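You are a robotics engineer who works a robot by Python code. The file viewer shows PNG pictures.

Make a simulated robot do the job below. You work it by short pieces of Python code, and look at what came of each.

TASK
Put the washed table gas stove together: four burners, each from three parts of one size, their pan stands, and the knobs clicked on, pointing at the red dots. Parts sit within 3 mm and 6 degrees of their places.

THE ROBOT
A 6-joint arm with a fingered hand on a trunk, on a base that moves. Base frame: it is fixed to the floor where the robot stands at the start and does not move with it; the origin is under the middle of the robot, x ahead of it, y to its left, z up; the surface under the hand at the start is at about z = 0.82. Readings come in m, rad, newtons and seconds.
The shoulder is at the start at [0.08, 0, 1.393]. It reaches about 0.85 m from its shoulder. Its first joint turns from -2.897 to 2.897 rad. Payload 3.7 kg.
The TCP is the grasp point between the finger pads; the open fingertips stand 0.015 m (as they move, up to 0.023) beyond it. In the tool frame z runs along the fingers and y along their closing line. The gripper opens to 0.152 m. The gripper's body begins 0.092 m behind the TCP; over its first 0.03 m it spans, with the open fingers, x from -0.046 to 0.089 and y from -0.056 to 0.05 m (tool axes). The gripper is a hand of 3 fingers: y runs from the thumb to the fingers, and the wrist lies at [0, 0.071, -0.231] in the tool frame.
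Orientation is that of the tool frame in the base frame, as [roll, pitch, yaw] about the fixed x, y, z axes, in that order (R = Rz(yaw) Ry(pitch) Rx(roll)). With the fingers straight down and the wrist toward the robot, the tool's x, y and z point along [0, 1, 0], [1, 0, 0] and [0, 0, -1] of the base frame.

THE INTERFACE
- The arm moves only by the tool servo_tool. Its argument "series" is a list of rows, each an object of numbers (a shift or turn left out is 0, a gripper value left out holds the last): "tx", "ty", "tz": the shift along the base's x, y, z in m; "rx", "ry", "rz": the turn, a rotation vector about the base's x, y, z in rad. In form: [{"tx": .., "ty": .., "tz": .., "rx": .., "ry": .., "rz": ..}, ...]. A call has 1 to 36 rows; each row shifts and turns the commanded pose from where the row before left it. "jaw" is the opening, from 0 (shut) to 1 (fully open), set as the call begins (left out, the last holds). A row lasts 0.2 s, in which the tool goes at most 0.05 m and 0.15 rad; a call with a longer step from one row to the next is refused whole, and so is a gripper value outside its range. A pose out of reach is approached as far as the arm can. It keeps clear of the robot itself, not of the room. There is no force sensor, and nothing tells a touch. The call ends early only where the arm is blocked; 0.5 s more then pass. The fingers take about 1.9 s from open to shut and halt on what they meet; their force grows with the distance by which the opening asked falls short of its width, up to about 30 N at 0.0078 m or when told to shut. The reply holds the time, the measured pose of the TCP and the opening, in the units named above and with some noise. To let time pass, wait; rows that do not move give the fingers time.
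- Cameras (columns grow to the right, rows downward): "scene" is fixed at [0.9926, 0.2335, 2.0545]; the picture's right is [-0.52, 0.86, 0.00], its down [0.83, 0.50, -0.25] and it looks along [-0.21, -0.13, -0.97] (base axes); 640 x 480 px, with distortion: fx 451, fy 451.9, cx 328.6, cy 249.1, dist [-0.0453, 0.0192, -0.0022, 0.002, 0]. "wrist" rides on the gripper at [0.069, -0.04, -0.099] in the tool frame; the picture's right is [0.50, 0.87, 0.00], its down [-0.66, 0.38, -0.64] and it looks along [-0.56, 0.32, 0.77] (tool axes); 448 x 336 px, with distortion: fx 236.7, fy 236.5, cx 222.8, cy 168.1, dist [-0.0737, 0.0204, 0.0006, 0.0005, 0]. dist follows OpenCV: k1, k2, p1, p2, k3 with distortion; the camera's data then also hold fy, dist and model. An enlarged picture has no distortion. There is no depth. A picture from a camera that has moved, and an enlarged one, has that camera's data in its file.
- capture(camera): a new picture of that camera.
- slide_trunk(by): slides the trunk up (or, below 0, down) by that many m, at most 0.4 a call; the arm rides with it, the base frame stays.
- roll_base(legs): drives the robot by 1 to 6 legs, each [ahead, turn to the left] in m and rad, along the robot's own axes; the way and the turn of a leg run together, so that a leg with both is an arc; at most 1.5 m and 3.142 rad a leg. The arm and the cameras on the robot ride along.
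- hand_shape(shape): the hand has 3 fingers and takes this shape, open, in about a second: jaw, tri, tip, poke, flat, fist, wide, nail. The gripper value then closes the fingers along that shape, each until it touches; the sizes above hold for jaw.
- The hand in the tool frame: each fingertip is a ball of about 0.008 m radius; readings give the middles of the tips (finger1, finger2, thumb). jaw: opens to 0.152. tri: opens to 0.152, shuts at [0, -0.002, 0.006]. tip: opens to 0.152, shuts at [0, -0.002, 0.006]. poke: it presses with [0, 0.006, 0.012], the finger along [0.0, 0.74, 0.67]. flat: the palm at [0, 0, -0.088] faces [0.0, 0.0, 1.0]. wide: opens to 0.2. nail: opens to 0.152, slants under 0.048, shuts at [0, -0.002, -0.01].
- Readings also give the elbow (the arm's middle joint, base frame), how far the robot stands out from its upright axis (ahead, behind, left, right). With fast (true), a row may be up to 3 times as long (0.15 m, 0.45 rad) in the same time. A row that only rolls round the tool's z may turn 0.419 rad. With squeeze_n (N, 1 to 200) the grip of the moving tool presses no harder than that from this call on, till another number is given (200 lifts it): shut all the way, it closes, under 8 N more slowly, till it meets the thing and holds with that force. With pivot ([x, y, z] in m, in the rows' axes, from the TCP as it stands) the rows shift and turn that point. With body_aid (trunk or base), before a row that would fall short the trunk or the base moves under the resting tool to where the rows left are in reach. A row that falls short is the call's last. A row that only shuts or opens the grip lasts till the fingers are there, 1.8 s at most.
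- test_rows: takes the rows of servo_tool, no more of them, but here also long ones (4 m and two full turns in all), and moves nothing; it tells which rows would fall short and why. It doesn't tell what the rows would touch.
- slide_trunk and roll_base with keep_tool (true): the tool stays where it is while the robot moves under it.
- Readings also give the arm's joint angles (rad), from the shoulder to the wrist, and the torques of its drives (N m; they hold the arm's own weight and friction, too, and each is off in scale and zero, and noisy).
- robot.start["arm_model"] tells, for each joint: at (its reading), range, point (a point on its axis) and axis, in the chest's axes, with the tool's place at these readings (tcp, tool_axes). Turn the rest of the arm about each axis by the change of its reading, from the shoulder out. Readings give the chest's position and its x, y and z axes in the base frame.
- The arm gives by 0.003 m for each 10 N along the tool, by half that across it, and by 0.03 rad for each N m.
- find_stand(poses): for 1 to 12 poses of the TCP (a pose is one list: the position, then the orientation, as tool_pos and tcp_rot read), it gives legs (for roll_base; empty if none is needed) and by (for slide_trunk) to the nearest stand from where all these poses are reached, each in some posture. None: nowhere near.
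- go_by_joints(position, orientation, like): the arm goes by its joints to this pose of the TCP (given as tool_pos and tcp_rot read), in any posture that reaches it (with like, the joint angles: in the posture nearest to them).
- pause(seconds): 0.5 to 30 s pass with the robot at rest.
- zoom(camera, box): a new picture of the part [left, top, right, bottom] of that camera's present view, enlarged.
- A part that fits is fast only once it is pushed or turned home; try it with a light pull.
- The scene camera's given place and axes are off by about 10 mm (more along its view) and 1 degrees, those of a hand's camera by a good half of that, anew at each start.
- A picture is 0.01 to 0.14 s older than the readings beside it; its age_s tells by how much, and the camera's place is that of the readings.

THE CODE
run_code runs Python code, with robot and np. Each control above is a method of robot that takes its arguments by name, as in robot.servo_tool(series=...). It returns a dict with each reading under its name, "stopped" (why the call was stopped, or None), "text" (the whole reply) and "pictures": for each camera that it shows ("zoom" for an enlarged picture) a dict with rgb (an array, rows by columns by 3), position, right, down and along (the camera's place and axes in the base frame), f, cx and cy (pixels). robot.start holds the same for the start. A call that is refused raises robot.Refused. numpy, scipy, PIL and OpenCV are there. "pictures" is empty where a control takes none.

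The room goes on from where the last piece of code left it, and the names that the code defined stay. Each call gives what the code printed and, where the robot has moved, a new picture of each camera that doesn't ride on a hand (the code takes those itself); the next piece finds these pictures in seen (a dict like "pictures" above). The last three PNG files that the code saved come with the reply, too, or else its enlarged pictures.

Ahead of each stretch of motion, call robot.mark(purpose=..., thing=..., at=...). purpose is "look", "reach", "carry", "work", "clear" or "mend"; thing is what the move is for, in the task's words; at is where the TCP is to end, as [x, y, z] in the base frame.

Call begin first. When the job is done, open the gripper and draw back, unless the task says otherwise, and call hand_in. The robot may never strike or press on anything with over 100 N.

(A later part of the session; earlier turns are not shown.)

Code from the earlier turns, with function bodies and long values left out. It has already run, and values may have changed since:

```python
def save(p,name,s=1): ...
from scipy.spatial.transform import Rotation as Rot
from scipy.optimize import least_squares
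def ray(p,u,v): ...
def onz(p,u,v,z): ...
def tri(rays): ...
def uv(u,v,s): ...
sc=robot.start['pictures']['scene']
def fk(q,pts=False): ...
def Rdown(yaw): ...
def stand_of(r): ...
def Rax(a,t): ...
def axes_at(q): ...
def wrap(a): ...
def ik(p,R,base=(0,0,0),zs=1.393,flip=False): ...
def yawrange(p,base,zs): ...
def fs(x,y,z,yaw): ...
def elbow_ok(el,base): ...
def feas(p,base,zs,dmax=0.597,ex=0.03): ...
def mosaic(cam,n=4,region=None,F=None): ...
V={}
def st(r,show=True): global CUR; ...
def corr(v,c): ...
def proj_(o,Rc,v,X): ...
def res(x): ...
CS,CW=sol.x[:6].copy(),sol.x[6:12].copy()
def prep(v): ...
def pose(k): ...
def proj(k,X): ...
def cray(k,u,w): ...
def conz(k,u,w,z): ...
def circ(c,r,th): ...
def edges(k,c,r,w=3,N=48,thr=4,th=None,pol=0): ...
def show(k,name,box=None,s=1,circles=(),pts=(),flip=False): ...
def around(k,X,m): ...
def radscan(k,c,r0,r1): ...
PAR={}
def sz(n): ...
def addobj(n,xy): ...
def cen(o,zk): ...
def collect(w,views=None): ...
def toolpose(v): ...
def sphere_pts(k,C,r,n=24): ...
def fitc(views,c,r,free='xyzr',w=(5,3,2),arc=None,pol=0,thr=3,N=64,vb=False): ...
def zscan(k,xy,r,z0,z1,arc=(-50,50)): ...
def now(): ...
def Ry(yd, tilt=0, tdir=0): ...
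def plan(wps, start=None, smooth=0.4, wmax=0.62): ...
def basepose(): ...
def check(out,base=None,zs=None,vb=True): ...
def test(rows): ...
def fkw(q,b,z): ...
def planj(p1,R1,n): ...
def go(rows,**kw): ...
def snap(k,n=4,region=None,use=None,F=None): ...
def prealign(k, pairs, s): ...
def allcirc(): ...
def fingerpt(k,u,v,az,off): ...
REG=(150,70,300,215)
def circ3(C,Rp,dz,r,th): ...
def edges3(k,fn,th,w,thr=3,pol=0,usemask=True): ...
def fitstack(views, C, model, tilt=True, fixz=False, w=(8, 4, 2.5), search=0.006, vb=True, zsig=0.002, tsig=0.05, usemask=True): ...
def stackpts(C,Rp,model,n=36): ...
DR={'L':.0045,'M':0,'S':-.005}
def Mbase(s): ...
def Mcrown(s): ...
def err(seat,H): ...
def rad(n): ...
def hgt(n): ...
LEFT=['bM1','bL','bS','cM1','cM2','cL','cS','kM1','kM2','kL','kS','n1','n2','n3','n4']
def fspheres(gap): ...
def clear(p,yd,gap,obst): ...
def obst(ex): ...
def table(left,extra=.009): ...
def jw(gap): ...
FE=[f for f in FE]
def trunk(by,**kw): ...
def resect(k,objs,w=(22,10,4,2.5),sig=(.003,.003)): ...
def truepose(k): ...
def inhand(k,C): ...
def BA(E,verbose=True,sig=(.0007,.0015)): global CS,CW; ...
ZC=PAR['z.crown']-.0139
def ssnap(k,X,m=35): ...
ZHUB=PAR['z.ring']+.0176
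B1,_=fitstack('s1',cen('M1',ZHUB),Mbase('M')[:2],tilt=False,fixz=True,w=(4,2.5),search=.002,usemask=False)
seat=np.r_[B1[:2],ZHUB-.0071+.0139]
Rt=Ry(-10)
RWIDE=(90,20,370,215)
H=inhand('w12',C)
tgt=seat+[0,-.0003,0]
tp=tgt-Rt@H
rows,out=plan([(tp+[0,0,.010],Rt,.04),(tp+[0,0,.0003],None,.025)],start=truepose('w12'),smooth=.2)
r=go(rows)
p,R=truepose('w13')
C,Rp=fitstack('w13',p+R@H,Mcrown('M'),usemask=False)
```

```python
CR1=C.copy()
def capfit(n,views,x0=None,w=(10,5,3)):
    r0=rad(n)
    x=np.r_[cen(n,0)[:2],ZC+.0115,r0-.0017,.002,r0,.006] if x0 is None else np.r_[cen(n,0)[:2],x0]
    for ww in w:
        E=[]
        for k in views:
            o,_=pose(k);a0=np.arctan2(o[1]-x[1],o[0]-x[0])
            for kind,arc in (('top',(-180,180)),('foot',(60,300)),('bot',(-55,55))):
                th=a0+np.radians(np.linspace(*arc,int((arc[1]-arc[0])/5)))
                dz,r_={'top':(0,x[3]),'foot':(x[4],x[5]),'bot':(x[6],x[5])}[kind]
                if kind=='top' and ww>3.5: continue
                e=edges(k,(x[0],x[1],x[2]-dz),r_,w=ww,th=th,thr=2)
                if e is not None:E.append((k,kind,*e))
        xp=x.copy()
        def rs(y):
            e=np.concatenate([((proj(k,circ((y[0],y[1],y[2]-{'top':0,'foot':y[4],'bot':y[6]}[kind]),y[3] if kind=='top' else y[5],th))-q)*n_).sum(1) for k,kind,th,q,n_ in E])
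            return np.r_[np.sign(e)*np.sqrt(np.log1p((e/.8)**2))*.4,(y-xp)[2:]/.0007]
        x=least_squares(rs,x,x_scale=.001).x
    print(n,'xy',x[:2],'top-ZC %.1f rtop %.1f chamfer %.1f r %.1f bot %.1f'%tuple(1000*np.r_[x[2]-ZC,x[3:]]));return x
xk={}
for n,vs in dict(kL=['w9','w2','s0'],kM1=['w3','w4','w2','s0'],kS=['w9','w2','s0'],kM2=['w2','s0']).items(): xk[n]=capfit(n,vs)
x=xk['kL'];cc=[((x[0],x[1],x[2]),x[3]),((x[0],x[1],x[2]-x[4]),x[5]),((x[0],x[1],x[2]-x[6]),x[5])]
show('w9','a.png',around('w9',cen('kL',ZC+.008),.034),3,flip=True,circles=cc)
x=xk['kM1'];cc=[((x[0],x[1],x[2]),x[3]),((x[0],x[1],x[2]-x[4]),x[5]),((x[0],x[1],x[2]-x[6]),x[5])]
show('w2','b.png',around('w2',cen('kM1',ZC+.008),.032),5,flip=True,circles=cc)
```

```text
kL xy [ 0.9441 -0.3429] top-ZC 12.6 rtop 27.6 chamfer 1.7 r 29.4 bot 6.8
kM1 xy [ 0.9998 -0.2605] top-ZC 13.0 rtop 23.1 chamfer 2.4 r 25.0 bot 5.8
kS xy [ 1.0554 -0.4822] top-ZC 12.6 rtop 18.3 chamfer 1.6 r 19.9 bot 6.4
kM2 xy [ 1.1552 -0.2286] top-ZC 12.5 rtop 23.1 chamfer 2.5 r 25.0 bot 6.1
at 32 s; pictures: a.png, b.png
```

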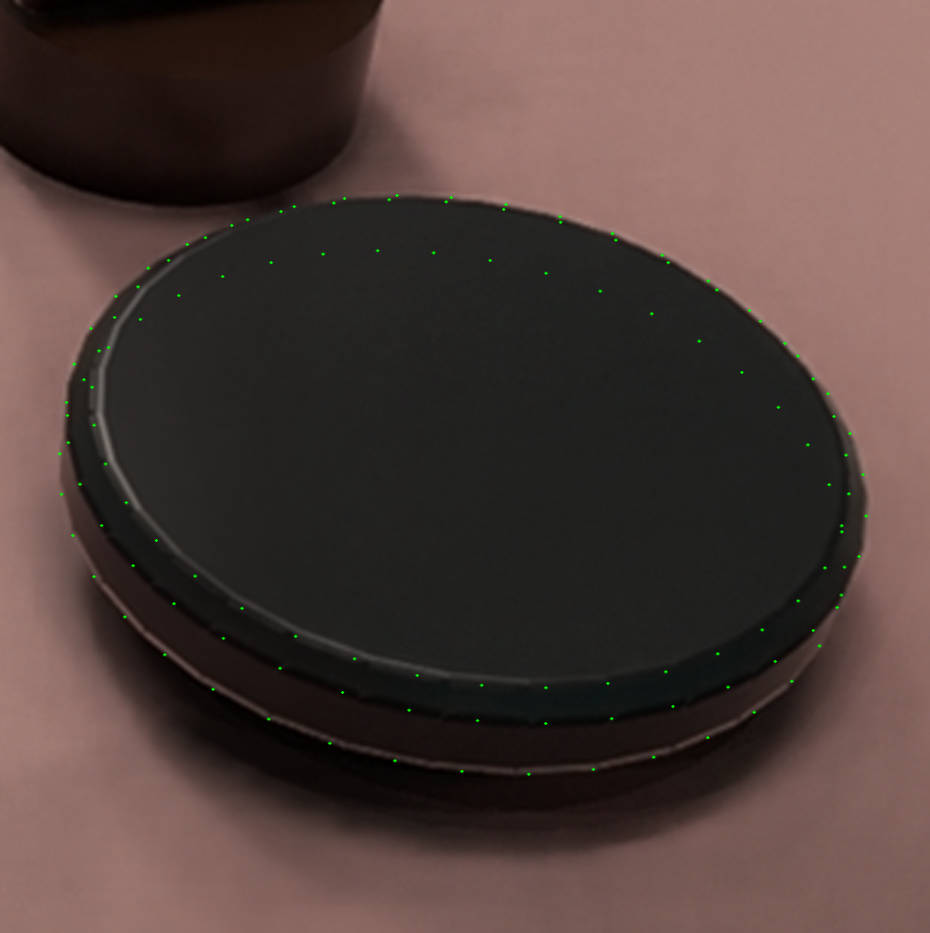

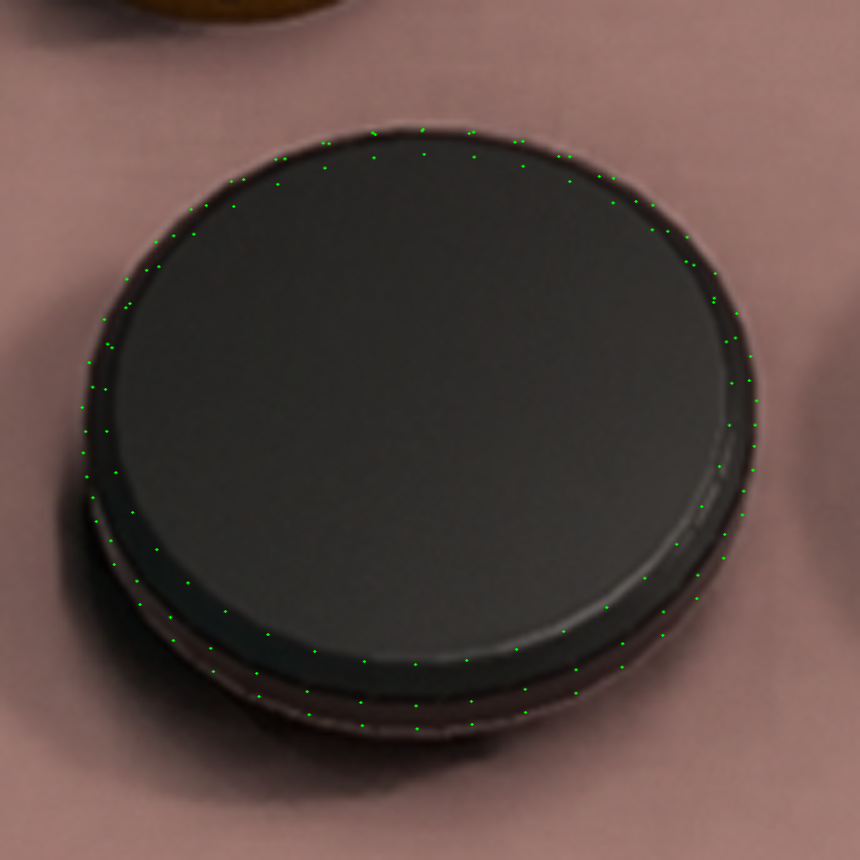

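```python
for n,x in xk.items(): addobj(n,x[:2])
def Mcap(s): return [(0,.0231+DR[s],None,0),(-.0018,.0249+DR[s],(70,290),0),(-.0067,.0249+DR[s],(-50,50),0)]
LEFT.remove('cM1')
def obst(ex,left=None):
    O=[]
    for n in left or LEFT:
        if n==ex: continue
        c=cen(n,0)
        if n[0]=='b': O+=[(n,c,rad(n),ZC+.0178),(n,c,rad(n)-.0105,ZC+.025)]
        else: O.append((n,c,rad(n),ZC+hgt(n)))
    return O
ZG=ZC+.0192
print([(y,round(1000*clear(cen('kM1',ZG),y,.059,obst('kM1'))[0])) for y in range(-30,5,5)])
p,R=truepose('w13');c=cen('kM1',0);Yk=-13
rows,out=plan([(p+[0,0,.022],None,.08),(np.r_[p[:2]+[.05,-.02],.94],None,.2),(np.r_[c[:2]+[-.05,.02],.925],Ry(Yk),.22),(np.r_[c[:2],.885],None,.15),(np.r_[c[:2],ZG+.018],None,.08)],start=(p,R))
check(out+[(cen('kM1',ZG),Ry(Yk))]);t_=test(rows)
```

```text
[(-30, -2), (-25, 0), (-20, 3), (-15, 6), (-10, 9), (-5, 13), (0, 13)]
rows 16 unreach [] min margin 0.10 dmax 0.597 elbow zmin 1.013 elbow ahead min 0.071 max dq 0.21 q end [-0.4294  0.8168  0.      0.6101  0.7071 -1.384   1.5693]
TEST every row is in reach
fingertips at the last pose, as now bent (base frame): [[1.019, -0.28, 0.856], [0.97, -0.269, 0.857], [1.004, -0.235, 0.856]]
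at 32 s; pictures: scene
```

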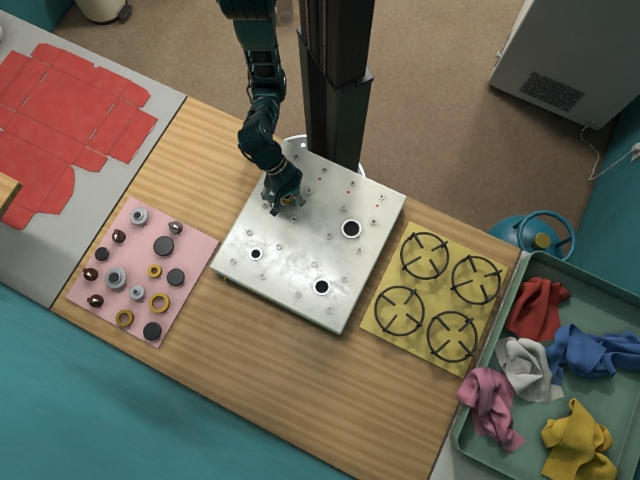

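```python
robot.mark(purpose='clear',thing='medium burner ring',at=[float(a) for a in p+[0,0,.022]])
r=go([{}],jaw=jw(.059))
robot.mark(purpose='reach',thing='medium burner cap',at=[float(c[0]),float(c[1]),ZG])
r=go(rows)
snap('w14',region=(90,20,370,230),use=set())
C,Rp=fitstack('w14',cen('kM1',ZC+.0127),Mcap('M'),tilt=False,usemask=False);print('in hand',inhand('w14',C))
show('w14','a.png',s=1.1,circles=allcirc(),pts=stackpts(C,Rp,Mcap('M')))
ssnap('s2',cen('M1',.9));CR1,_=fitstack('s2',seat,Mcrown('M')[:2],tilt=False,fixz=True,w=(4,2.5),search=.002,usemask=False);print('crown - ring',(CR1-cen('M1',ZHUB))*1000)
```

```text
t 33.0 tcp [ 0.6544 -0.1032  0.9133] rpy [179.6    0.13  -9.8 ] read [0.6529, -0.1023, 0.9126] gap 0.059 chest z 1.356 q [-1.051, -0.169, 0.0, 2.386, 0.522, -1.712, 2.468] stopped None
t 36.4 tcp [ 0.9998 -0.261   0.8638] rpy [-179.82    0.09  -13.35] read [0.9986, -0.2612, 0.8619] gap 0.0589 chest z 1.356 q [-0.424, 0.778, 0.0, 0.75, 0.702, -1.463, 1.637] stopped None
 fit [ 0.9988 -0.2599  0.8383] tilt deg [-0. -0.] n 73 mad 0.27 inl 0.92
in hand [-0.0013 -0.0008  0.0254]
 fit [ 0.6546 -0.1046  0.9101] tilt deg [-0.  0.] n 115 mad 0.10 inl 0.96
crown - ring [0.1396 0.2804 6.8   ]
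at 36 s; pictures: scene, a.png
```

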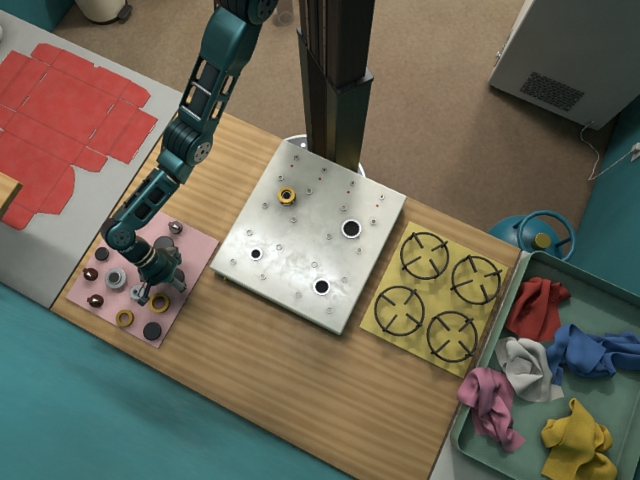

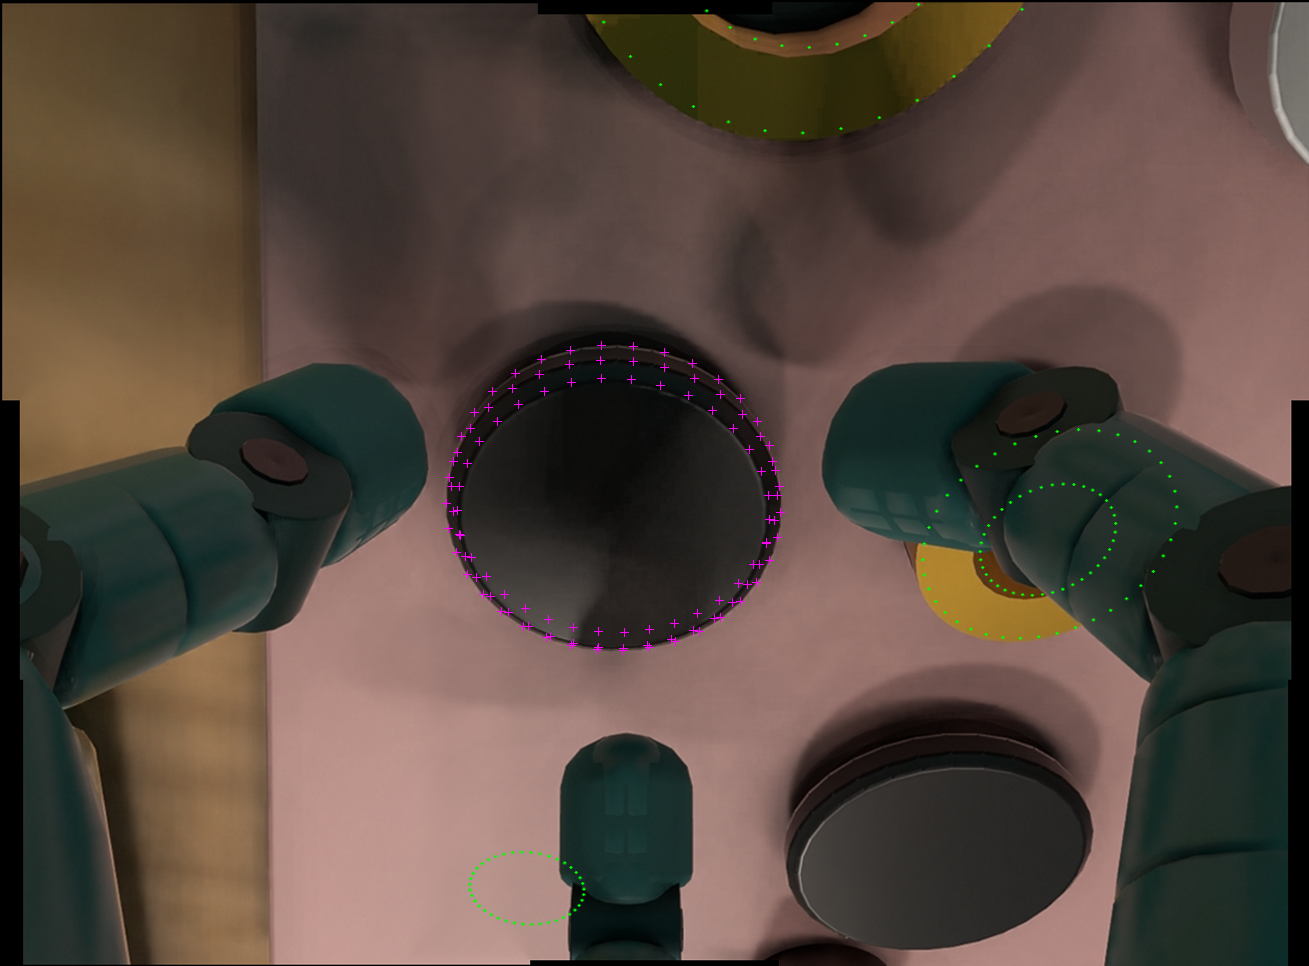

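```python
def descend_close(k,C,Ht,Rt,sq=12,v=.04):
    p,R=truepose(k);tp=C-Rt@np.array(Ht)
    wps=[(tp,Rt,v)] if p[2]-tp[2]<.012 else [(np.r_[tp[:2],p[2]-.4*(p[2]-tp[2])],Rt,v),(tp,None,v)]
    rows,out=plan(wps,start=(p,R),smooth=.25);check(out)
    r=go(rows);print(r['joint torques'])
    r=go([{}],jaw=0,squeeze_n=sq);print(r['fingertips'],r['joint torques']);return r
r=descend_close('w14',C,[0,.0008,.0064],Ry(Yk))
snap('w15',region=REG,use=set());p,R=truepose('w15');C,Rp=fitstack('w15',p+R@np.array([0,.003,.0064]),Mcap('M'),usemask=False);H=inhand('w15',C);print('in hand',H)
show('w15','a.png',s=1.5,pts=stackpts(C,Rp,Mcap('M')))
```

```text
rows 4 unreach [] min margin 0.55 dmax 0.596 elbow zmin 1.140 elbow ahead min 0.322 max dq 0.05 q end [-0.4318  0.8092  0.      0.6241  0.7063 -1.3873  1.5753]
t 37.4 tcp [ 0.999  -0.2583  0.8451] rpy [179.96  -0.13 -12.78] read [0.9967, -0.2581, 0.8442] gap 0.0589 chest z 1.3561 q [-0.431, 0.792, 0.0, 0.653, 0.703, -1.395, 1.578] stopped None
[0.37, 18.14, 0.62, 4.56, 0.73, 0.25, -0.04]
t 38.1 tcp [ 0.9992 -0.2589  0.8454] rpy [179.99  -0.24 -12.8 ] read [0.9971, -0.2576, 0.8445] gap 0.0449 chest z 1.356 q [-0.431, 0.792, 0.0, 0.653, 0.705, -1.395, 1.578] stopped None
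[[0.0293, 0.0159, 0.0055], [-0.027, 0.0157, 0.0053], [-0.0003, -0.0307, 0.0071]] [0.99, 16.44, 0.78, 4.5, 0.15, 0.06, 0.12]
 fit [ 0.9989 -0.2611  0.8384] tilt deg [-1.46 -1.65] n 99 mad 0.58 inl 0.79
in hand [0.0001 0.0022 0.007 ]
at 38 s; pictures: scene, a.png
```

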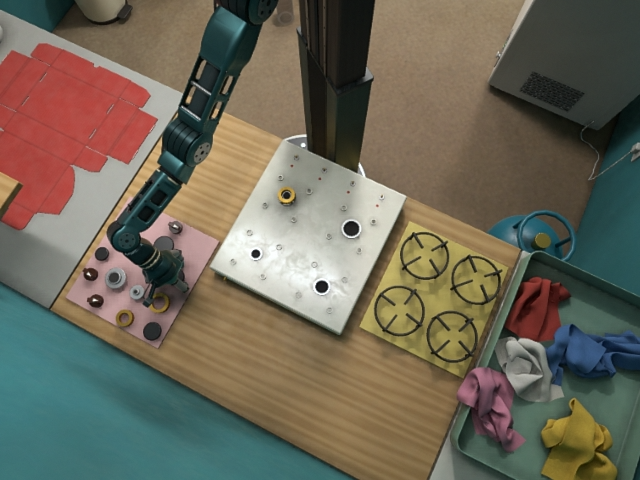

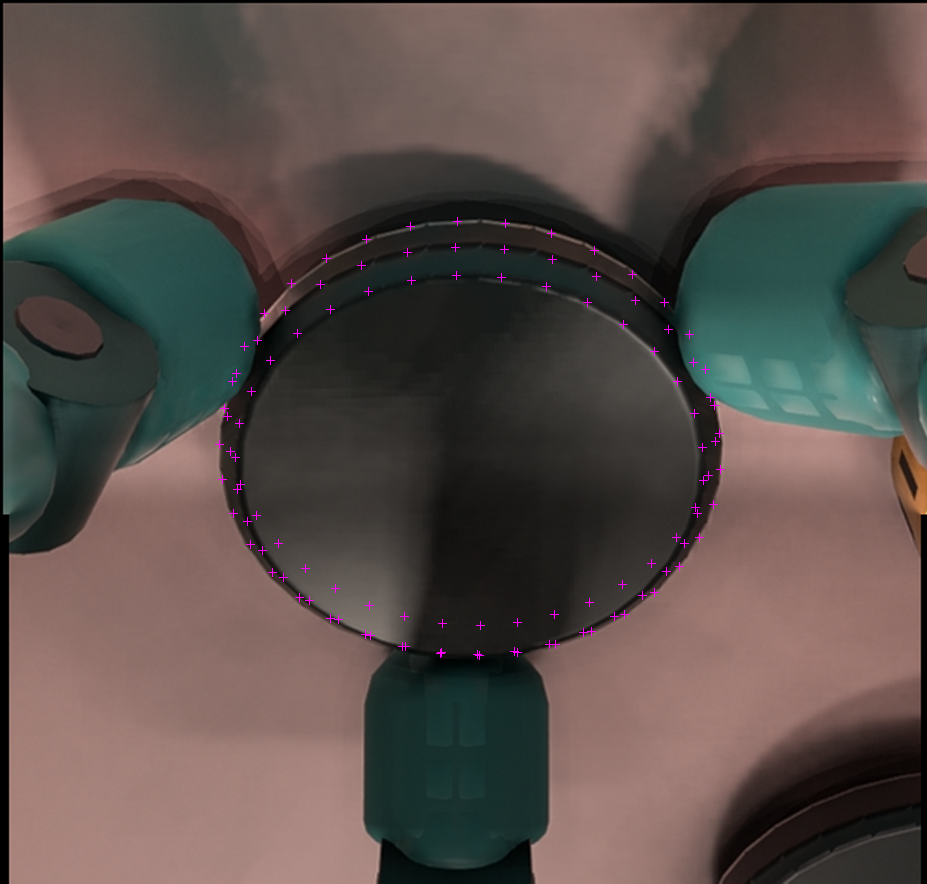

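```python
V['w15']['mask'][:]=False
addobj('tmpkM',C[:2]);_rad=rad
def rad(n): return .025 if n=='tmpkM' else _rad(n)
x=capfit('tmpkM',['w15'],x0=np.r_[C[2],.0231,.0018,.0249,.0067],w=(3,3,2.5));rad=_rad
seat=np.r_[CR1[:2],CR1[2]+.0067];Rt=Ry(-12);tp=seat-Rt@H
robot.mark(purpose='carry',thing='medium burner cap',at=[float(a) for a in tp])
p,R=now();rows,out=plan([(p+[0,0,.02],None,.05)],start=(p,R),smooth=.3);r=go(rows)
snap('w16',region=REG,use=set());p,R=truepose('w16');C,Rp=fitstack('w16',p+R@H,Mcap('M'),usemask=False);print('in hand',inhand('w16',C))
show('w16','a.png',s=1.5,pts=stackpts(C,Rp,Mcap('M')))
```

```text
tmpkM xy [ 0.9989 -0.2613] top-ZC 12.4 rtop 22.6 chamfer 1.9 r 24.9 bot 6.8
t 39.4 tcp [ 0.9981 -0.2595  0.8637] rpy [179.81  -0.08 -12.85] read [0.9983, -0.2596, 0.8621] gap 0.045 chest z 1.356 q [-0.429, 0.764, 0.0, 0.784, 0.693, -1.475, 1.644] stopped None
 fit [ 0.9975 -0.2625  0.8575] tilt deg [-0.44 -0.68] n 97 mad 0.60 inl 0.68
in hand [0.0001 0.003  0.0062]
at 39 s; pictures: scene, a.png
```

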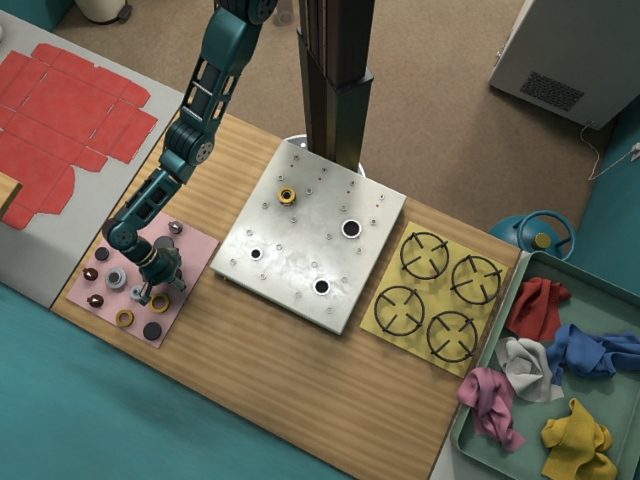

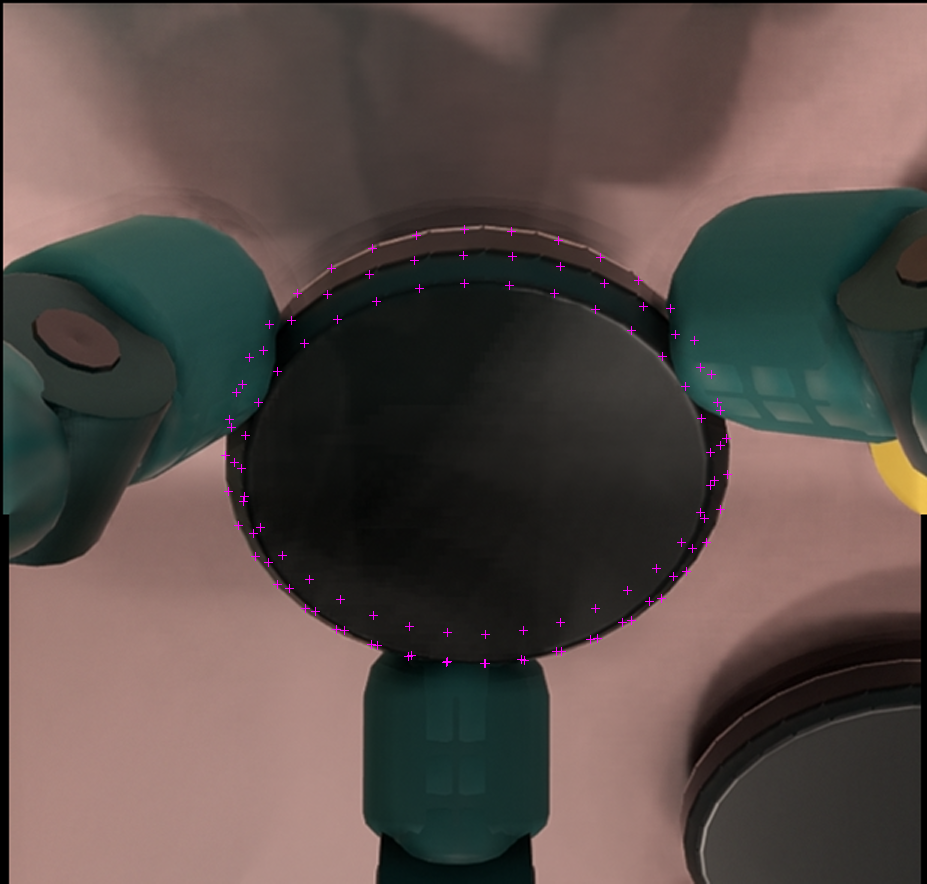

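```python
def Mcap(s): return [(0,.0227+DR[s],(-110,110),0),(-.0019,.0249+DR[s],(75,285),0),(-.0068,.0249+DR[s],(-40,40),0)]
C,Rp=fitstack('w16',p+R@H,Mcap('M'),usemask=False);H=inhand('w16',C);print(H)
tp=seat-Rt@H
rows,out=plan([(np.r_[p[:2],.905],None,.12),(np.r_[p[:2]+[-.05,.02],.938],Rt,.2),(np.r_[tp[:2]+[.05,-.025],.942],None,.22),(tp+[0,0,.015],None,.1)],start=(p,R));check(out);t_=test(rows)
if 'every row' in t_['text']:
    r=go(rows)
    snap('w17',region=RWIDE,use=set());resect('w17',{'M1a','M1c','M1d','d2'},w=(14,5,2.5),sig=(.001,.002))
    p,R=truepose('w17');C,Rp=fitstack('w17',p+R@H,Mcap('M'),usemask=False);H=inhand('w17',C);print('in hand',H,'part-seat',(C-seat)*1000)
    show('w17','a.png',s=1.1,circles=allcirc(),pts=np.vstack([stackpts(CR1,np.eye(3),Mcrown('M')[1:]),stackpts(C,Rp,Mcap('M'))]))
```

```text
fit [ 0.9977 -0.2625  0.8576] tilt deg [-0.21  0.07] n 78 mad 0.46 inl 0.76
[0.0003 0.003  0.0062]
rows 15 unreach [] min margin 0.09 dmax 0.586 elbow zmin 1.013 elbow ahead min 0.077 max dq 0.23 q end [-1.0547 -0.1216  0.      2.4553  0.5147 -1.7929  2.5553]
TEST every row is in reach
fingertips at the last pose, as now bent (base frame): [[0.678, -0.122, 0.931], [0.625, -0.11, 0.932], [0.66, -0.073, 0.931]]
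t 42.8 tcp [ 0.6559 -0.1013  0.9385] rpy [179.96   0.1  -11.96] read [0.6544, -0.1, 0.937] gap 0.0442 chest z 1.356 q [-1.054, -0.127, 0.0, 2.452, 0.515, -1.785, 2.55] stopped None
 resect w17 world shift mm [ 0.74  0.35 -0.63] rot mrad [ 0.76 -0.01  1.66] n 188 mad 0.19
 fit [ 0.6565 -0.1037  0.9314] tilt deg [0.47 0.92] n 71 mad 0.43 inl 0.87
in hand [0.0004 0.0027 0.0065] part-seat [ 1.916   0.9044 14.6042]
at 43 s; pictures: scene, a.png
```

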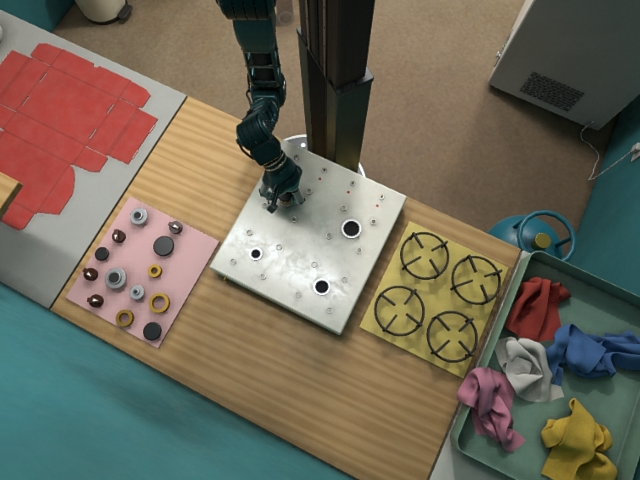

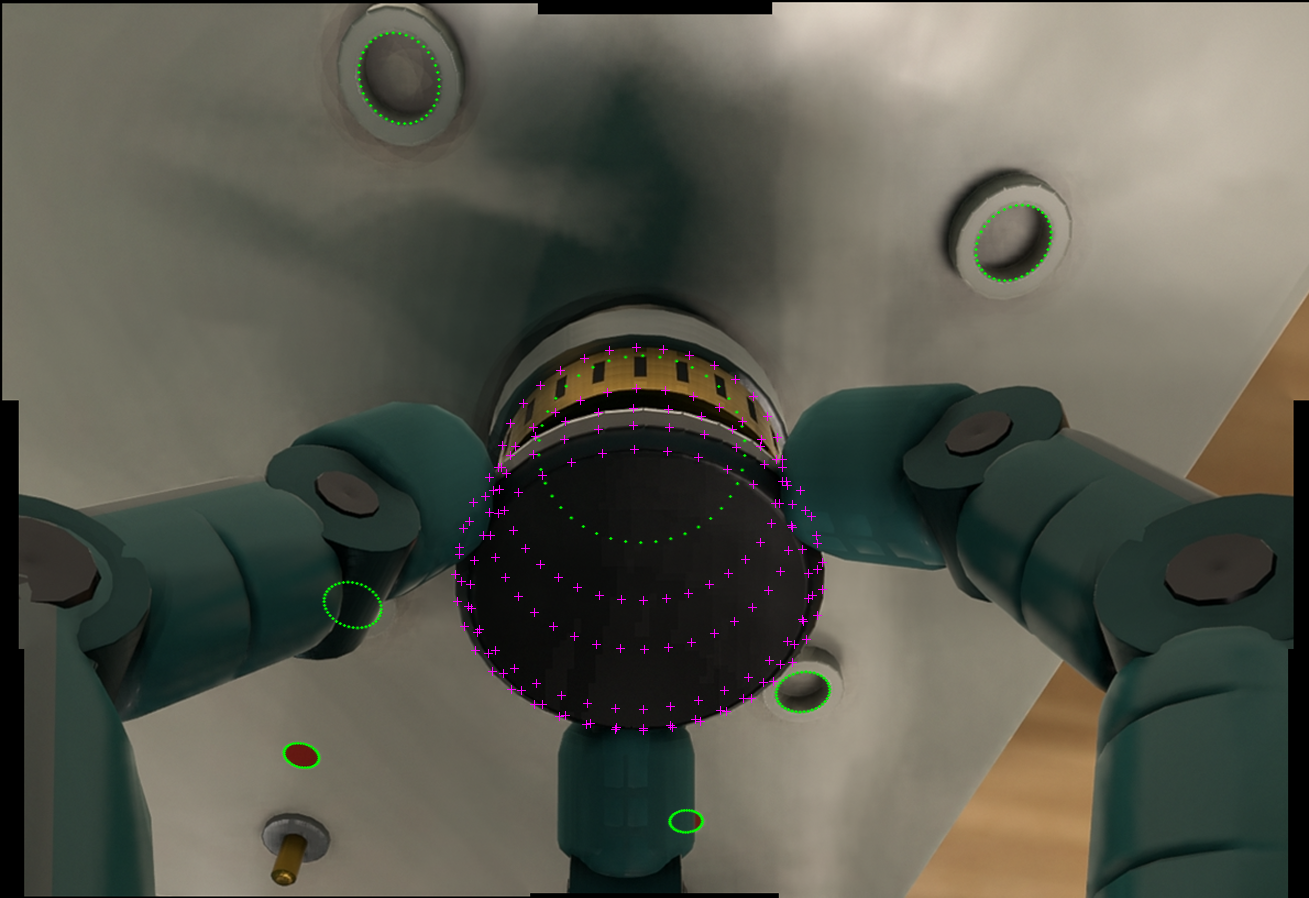

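```python
def lower(k,tgt,H,Rt,dz=.0003,mid=.009):
    tp=tgt-Rt@H
    rows,out=plan([(tp+[0,0,mid],Rt,.035),(tp+[0,0,dz],None,.025)],start=truepose(k),smooth=.2);r=go(rows);print(r['joint torques']);return r
def measure(k,lms,H,model,seat,region=None):
    snap(k,region=region or RWIDE,use=set());resect(k,lms,w=(16,5,2.5),sig=(.001,.002))
    p,R=truepose(k);C,Rp=fitstack(k,p+R@H,model,usemask=False);H=inhand(k,C);print(' in hand',H,'part-seat',((C-seat)*1000).round(2))
    show(k,'a.png',s=1.0,circles=[(cen(o,zk),PAR[rk]) for o,zk,rk,_ in FE if o in lms],pts=stackpts(C,Rp,model,24));return C,H
r=lower('w17',seat,H,Rt)
C,H=measure('w18',{'M1a','M1c','M1d','d2'},H,Mcap('M'),seat)
```

```text
t 44.1 tcp [ 0.6528 -0.1032  0.9245] rpy [-179.71   -0.17  -11.84] read [0.6511, -0.1024, 0.9235] gap 0.0442 chest z 1.356 q [-1.056, -0.169, 0.0, 2.426, 0.508, -1.721, 2.513] stopped None
[0.43, 2.93, 0.81, 5.84, 0.5, 0.5, 0.02]
 resect w18 world shift mm [ 1.29  1.05 -0.51] rot mrad [ 0.38 -0.34 -0.34] n 195 mad 0.18
 fit [ 0.6538 -0.1049  0.9171] tilt deg [0.73 0.48] n 69 mad 0.83 inl 0.68
 in hand [0.0002 0.0029 0.0068] part-seat [-0.85 -0.34  0.33]
at 44 s; pictures: scene, a.png
```

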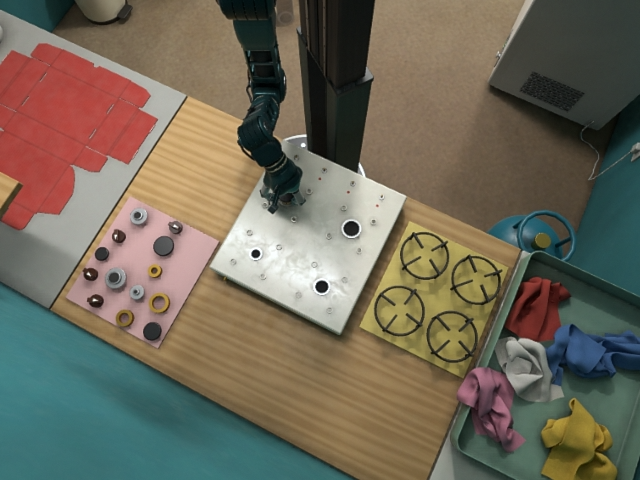

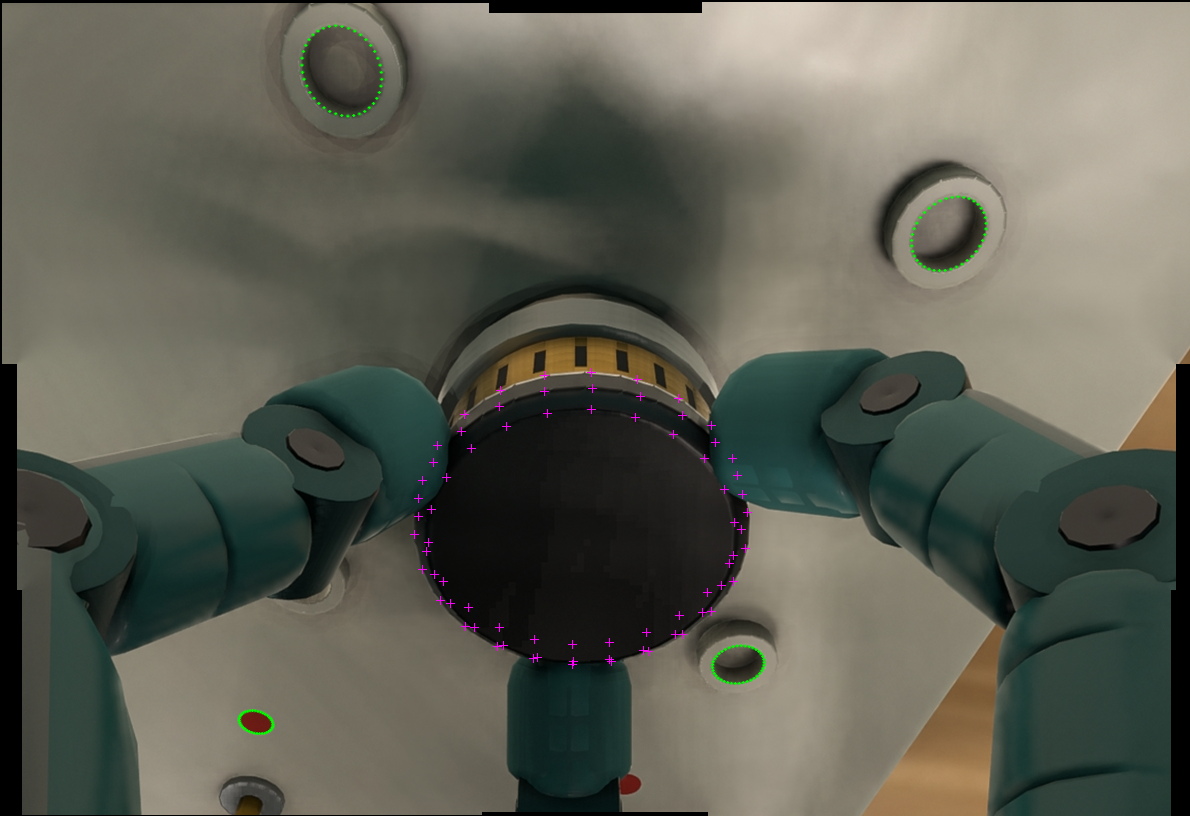

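```python
LEFT.remove('kM1')
b,z=basepose();Rb=Rax([0,0,1],b[2])
V['sx']=mosaic('scene',3,(230,0,440,200));
pts=[np.array([b[0],b[1],0])+Rb@np.array([x_,y_,zz]) for x_,y_ in[(-.055,.115),(-.055,-.115)] for zz in np.arange(.4,1.4,.1)]
ZT=ZC-.003
e1,e2=conz('s0',*uv(640,5,.6),ZT),conz('s0',*uv(1415,365,.6),ZT);print('table edge',e1,e2)
show('sx','a.png',s=1.4,pts=pts)
def fs2(x,y,z,yaw):
    r=robot.find_stand(poses=[[x,y,z,np.pi,0,np.radians(yaw)]]);s=stand_of(r)
    print((x,y,z,yaw),None if s is None else (np.array(b[:2])+Rb[:2,:2]@s[:2],round(b[2]+s[2],2),s[3]))
for a in [(1.169,-.411,.846,-85),(1.166,-.315,.846,-75),(1.155,-.229,.846,-70),(1.118,-.47,.846,-85),(1.2,-.1,.846,-60),(1.22,-.2,.9,-65),(1.2,-.3,.9,-75),(1.05,-.6,.9,-100),(1.1,-.55,.9,-100),(1.0,-.7,.9,-110)]: fs2(*a)
```

```text
table edge [ 0.4867 -0.307   0.823 ] [0.4255 0.5324 0.823 ]
(1.169, -0.411, 0.846, -85) None
(1.166, -0.315, 0.846, -75) None
(1.155, -0.229, 0.846, -70) None
(1.118, -0.47, 0.846, -85) None
(1.2, -0.1, 0.846, -60) None
(1.22, -0.2, 0.9, -65) None
(1.2, -0.3, 0.9, -75) None
(1.05, -0.6, 0.9, -100) None
(1.1, -0.55, 0.9, -100) None
(1.0, -0.7, 0.9, -110) None
at 44 s; pictures: scene, a.png
```

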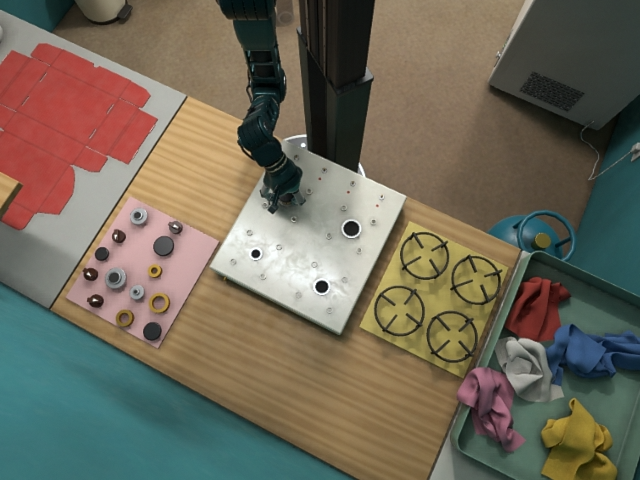

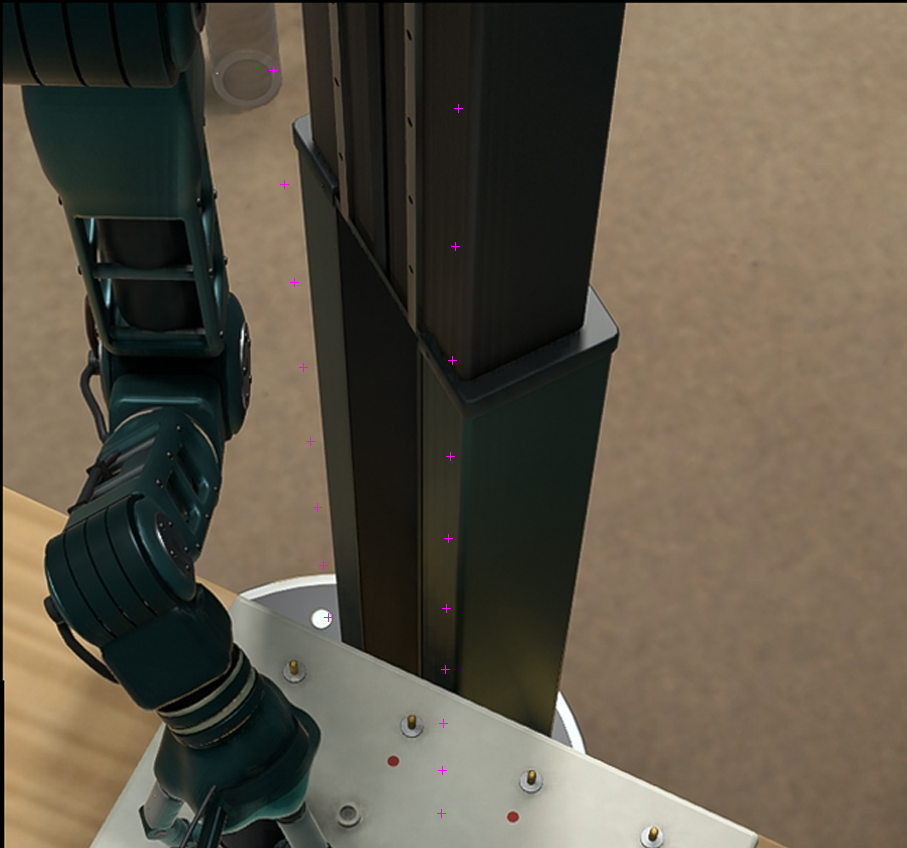

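```python
def vplane(o,d): return o[:2],d[:2]/np.linalg.norm(d[:2])
def inrobot(o,d,b):
    Rb=Rax([0,0,1],b[2])[:2,:2];return Rb.T@(o-np.array(b[:2])),Rb.T@d
def rawray(u,v):
    o,d=ray(sc,u,v);o0,R0c=corr(sc,np.zeros(6));o1,R1c=corr(sc,CS);return o1,R1c@R0c.T@d
for nm,q1,q2 in [('left',(427,142),(460,550)),('right',(383,120),(322,400))]:
    (o1_,d1_),(o2_,d2_)=vplane(*rawray(*q1)),inrobot(*vplane(*cray('sx',*uv(*q2,1.4))),b)
    t=np.linalg.solve(np.c_[d1_,-d2_],o2_-o1_);print('column corner',nm,o1_+t[0]*d1_)
def transit(k,c,Yk,zhi,zpre,lift=.022,zmid=None,v=.24):
    p,R=truepose(k) if k else now();d=c[:2]-p[:2];d/=np.linalg.norm(d);y0=np.degrees(Rot.from_matrix(R).as_euler('xyz')[2])
    zmid=zmid or zhi
    return plan([(p+[0,0,lift],None,.08),(np.r_[p[:2]+d*.04,zhi],Ry(y0+.1*(Yk-y0)),.18),(np.r_[c[:2]-d*.045,zmid],Ry(Yk),v),(np.r_[c[:2],zpre+.022],None,.15),(np.r_[c[:2],zpre],None,.08)],start=(p,R))
c=cen('bM1',0);Yk=-40
rows,out=transit('w18',c,Yk,.948,ZG+.022,zmid=.915);check(out+[(cen('bM1',ZG),Ry(Yk))]);t_=test(rows)
def release(thing,gap):
    p,_=now();robot.mark(purpose='clear',thing=thing,at=[float(a) for a in p+[0,0,.022]]);return go([{}],jaw=jw(gap))
def look_part(k,n,model,ztop,region=(90,20,370,230)):
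    snap(k,region=region,use=set());C,Rp=fitstack(k,cen(n,ztop),model,tilt=False,usemask=False);print('in hand',inhand(k,C))
    show(k,'a.png',s=1.0,pts=stackpts(C,Rp,model,24));return C
if 'every row' in t_['text']:
    release('medium burner cap',.059)
    robot.mark(purpose='reach',thing='medium burner base',at=[float(c[0]),float(c[1]),ZG])
    r=go(rows);C=look_part('w19','bM1',Mbase('M'),PAR['z.hub'])
    ssnap('s3',cen('M1',.9));K1,_=fitstack('s3',seat,Mcap('M')[1:],tilt=False,fixz=True,w=(4,2.5),search=.002,usemask=False);print('cap - ring',(K1-cen('M1',ZHUB))*1000);show('s3','b.png',s=1.2,pts=stackpts(K1,np.eye(3),Mcap('M')[1:2],12))
```

```text
column corner left [-0.0677  0.1103]
column corner right [-0.0673 -0.1123]
rows 16 unreach [] min margin 0.06 dmax 0.546 elbow zmin 1.013 elbow ahead min 0.071 max dq 0.17 q end [-0.0084  0.5367  0.      1.1485  0.6864 -1.5504  1.7745]
TEST every row is in reach
fingertips at the last pose, as now bent (base frame): [[0.919, -0.484, 0.86], [0.879, -0.45, 0.861], [0.926, -0.433, 0.86]]
t 45.2 tcp [ 0.6531 -0.1031  0.9245] rpy [-179.69   -0.18  -11.82] read [0.6513, -0.1022, 0.9235] gap 0.0592 chest z 1.356 q [-1.056, -0.169, 0.0, 2.426, 0.508, -1.721, 2.513] stopped None
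t 48.6 tcp [ 0.9089 -0.4558  0.8674] rpy [179.91   0.07 -40.1 ] read [0.9069, -0.4535, 0.8661] gap 0.0591 chest z 1.356 q [-0.005, 0.531, 0.0, 1.236, 0.686, -1.614, 1.827] stopped None
 fit [ 0.9088 -0.456   0.8516] tilt deg [-0.  0.] n 134 mad 0.20 inl 0.93
in hand [0.     0.0002 0.0159]
 fit [ 0.6548 -0.1047  0.9168] tilt deg [-0.  0.] n 44 mad 0.11 inl 0.93
cap - ring [ 0.2742  0.2234 13.5   ]
at 49 s; pictures: scene, a.png, b.png
```

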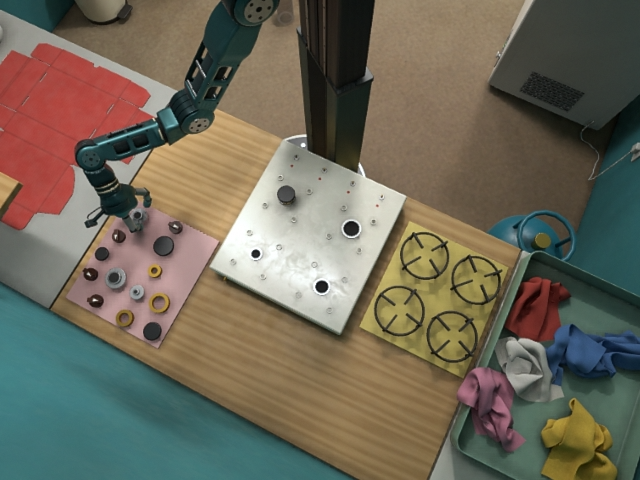

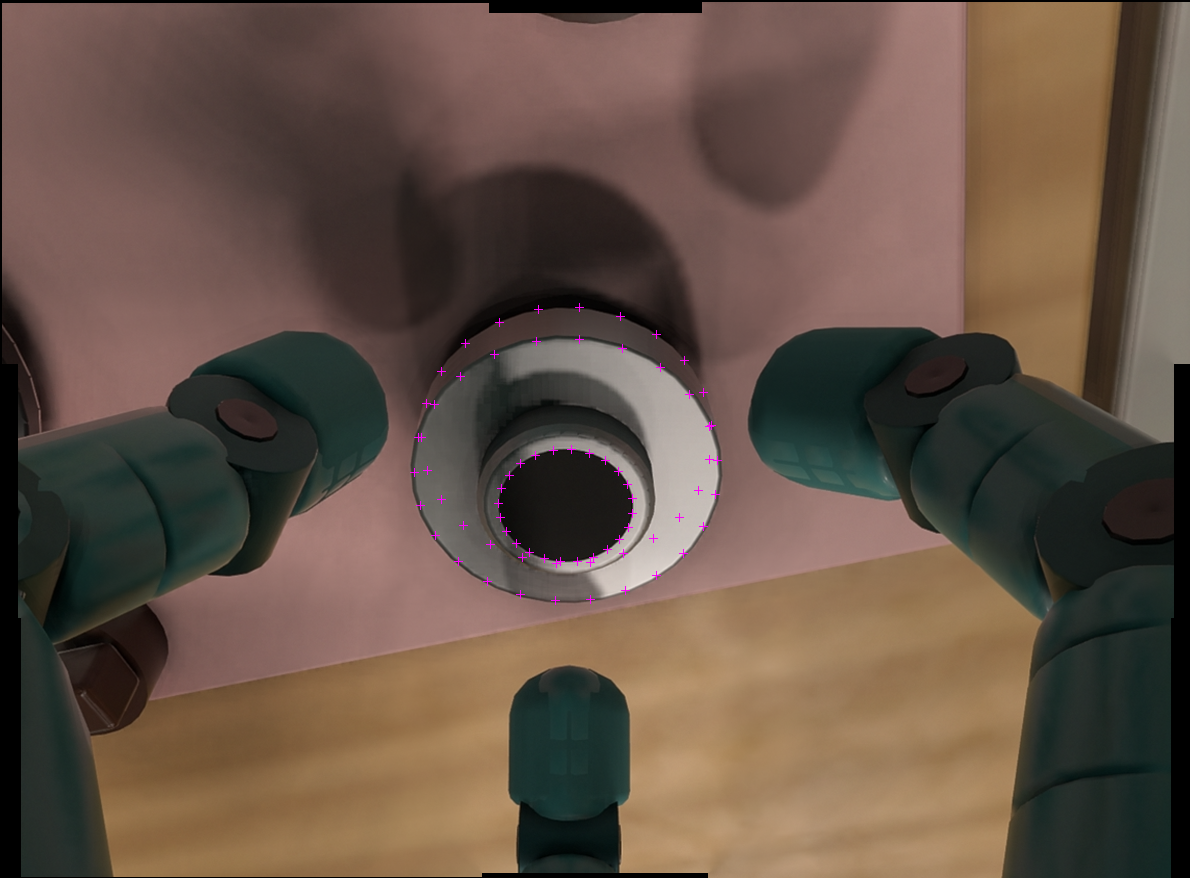

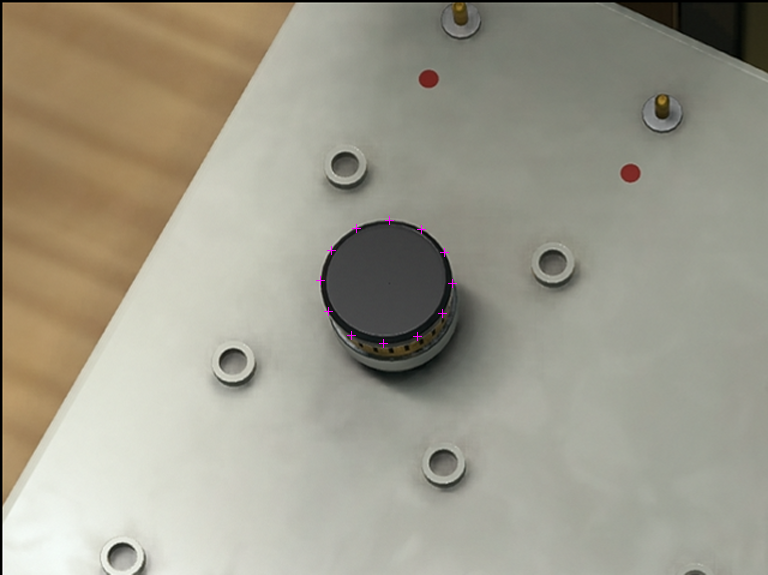

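```python
r=descend_close('w19',C,[0,.0008,-.0045],Ry(Yk))
snap('w20',region=REG,use=set());p,R=truepose('w20');C,Rp=fitstack('w20',p+R@np.array([0,.003,-.0045]),Mbase('M'),usemask=False);H=inhand('w20',C);print('in hand',H)
show('w20','a.png',s=1,pts=stackpts(C,Rp,Mbase('M'),24))
b,z=basepose();BB=np.array([0.482,-0.202]);d=BB-np.array(b[:2]);hd=np.arctan2(d[1],d[0]);print('leg',hd,hd-b[2],np.linalg.norm(d))
m2=cen('M2',.945);pre=np.r_[np.array(b[:2])+Rax([0,0,1],b[2]-hd)[:2,:2]@(m2[:2]-BB),.945];print(pre)
rows,out=plan([(p+[0,0,.04],None,.12),(np.r_[p[:2]+.25*(pre[:2]-p[:2]),.925],None,.2),(pre,Ry(-45),.2)],start=(p,R));check(out);t_=test(rows)
print(feas(cen('M2',.9),(*BB,hd),z),feas(cen('M2',.945),(*BB,hd),z),np.degrees(hd-b[2])-45)
```

```text
rows 4 unreach [] min margin 0.39 dmax 0.544 elbow zmin 1.080 elbow ahead min 0.284 max dq 0.03 q end [-0.0067  0.5331  0.      1.1622  0.6866 -1.5592  1.7795]
t 49.9 tcp [ 0.9099 -0.455   0.8464] rpy [179.91   0.09 -40.11] read [0.9084, -0.4546, 0.8447] gap 0.0591 chest z 1.356 q [-0.005, 0.529, 0.0, 1.162, 0.686, -1.555, 1.778] stopped None
[0.45, 16.14, 0.85, 5.38, 0.77, 0.27, 0.02]
t 51.0 tcp [ 0.91   -0.4551  0.8463] rpy [179.91   0.08 -40.12] read [0.9086, -0.4547, 0.8446] gap 0.046 chest z 1.356 q [-0.005, 0.529, 0.0, 1.162, 0.686, -1.555, 1.778] stopped None
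[[0.0259, 0.0144, 0.0058], [-0.0267, 0.016, 0.0054], [-0.0002, -0.0313, 0.0061]] [0.47, 15.74, 0.78, 5.33, 0.84, 0.26, 0.02]
 fit [ 0.9085 -0.4552  0.8506] tilt deg [-0.06  0.21] n 138 mad 0.21 inl 0.93
in hand [-0.0011  0.001  -0.0044]
leg 0.3244118920921653 0.8608868426078984 0.09505840310040976
[ 0.8466 -0.2855  0.945 ]
rows 9 unreach [] min margin 0.21 dmax 0.545 elbow zmin 1.034 elbow ahead min 0.191 max dq 0.16 q end [-0.3536  0.2514  0.      2.0175  0.5731 -1.7858  2.4393]
TEST every row is in reach
fingertips at the last pose, as now bent (base frame): [[0.853, -0.314, 0.938], [0.815, -0.277, 0.938], [0.867, -0.263, 0.938]]
(-30, 35) (-25, 25) 4.3251827197757535
at 51 s; pictures: scene, a.png
```

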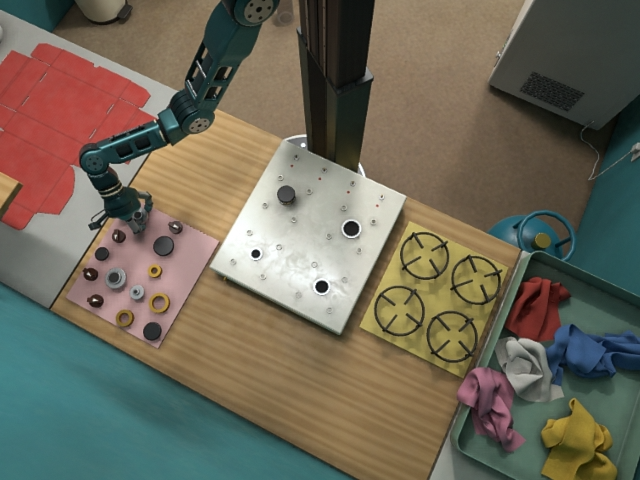

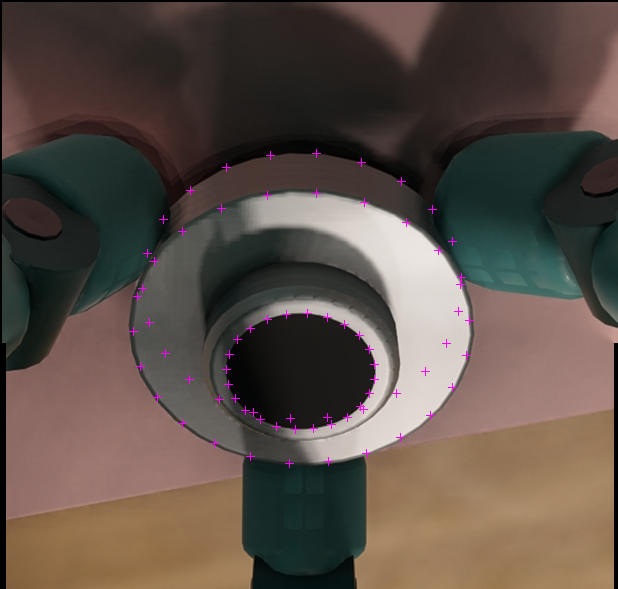

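```python
LEFT.remove('bM1')
seat=cen('M2',ZHUB)
robot.mark(purpose='carry',thing='medium burner base',at=[float(seat[0]),float(seat[1]),float(seat[2]-.0044)])
r=go(rows)
r=st(robot.roll_base(legs=[[0,float(hd-b[2])],[float(np.linalg.norm(d)),0]]));print(basepose())
snap('w21',use={'M2a','M2b','M2c','M2d','La','Lb','Lc','Ld','L','Sb','Sc'});show('w21','a.png',s=.7,circles=allcirc())
```

```text
t 53.3 tcp [ 0.8456 -0.2858  0.9449] rpy [-179.79    0.03  -45.04] read [0.8446, -0.2846, 0.9448] gap 0.0457 chest z 1.356 q [-0.347, 0.241, 0.0, 2.028, 0.579, -1.784, 2.435] stopped None
t 58.8 pos [0.7468, 0.0802, 0.9442] rot [-179.68    0.06    4.13] gap 0.0457 base [0.4104, -0.2253, 0.32] chest z 1.356 q [-0.349, 0.239, 0.0, 2.028, 0.579, -1.784, 2.436] stopped stopped in leg 2: the robot was blocked (the scanner: something stands in the base's way); the commanded pose is now the measured one
((0.4095, -0.225, 0.32023272100621397), 1.356)
at 59 s; pictures: scene, a.png
```

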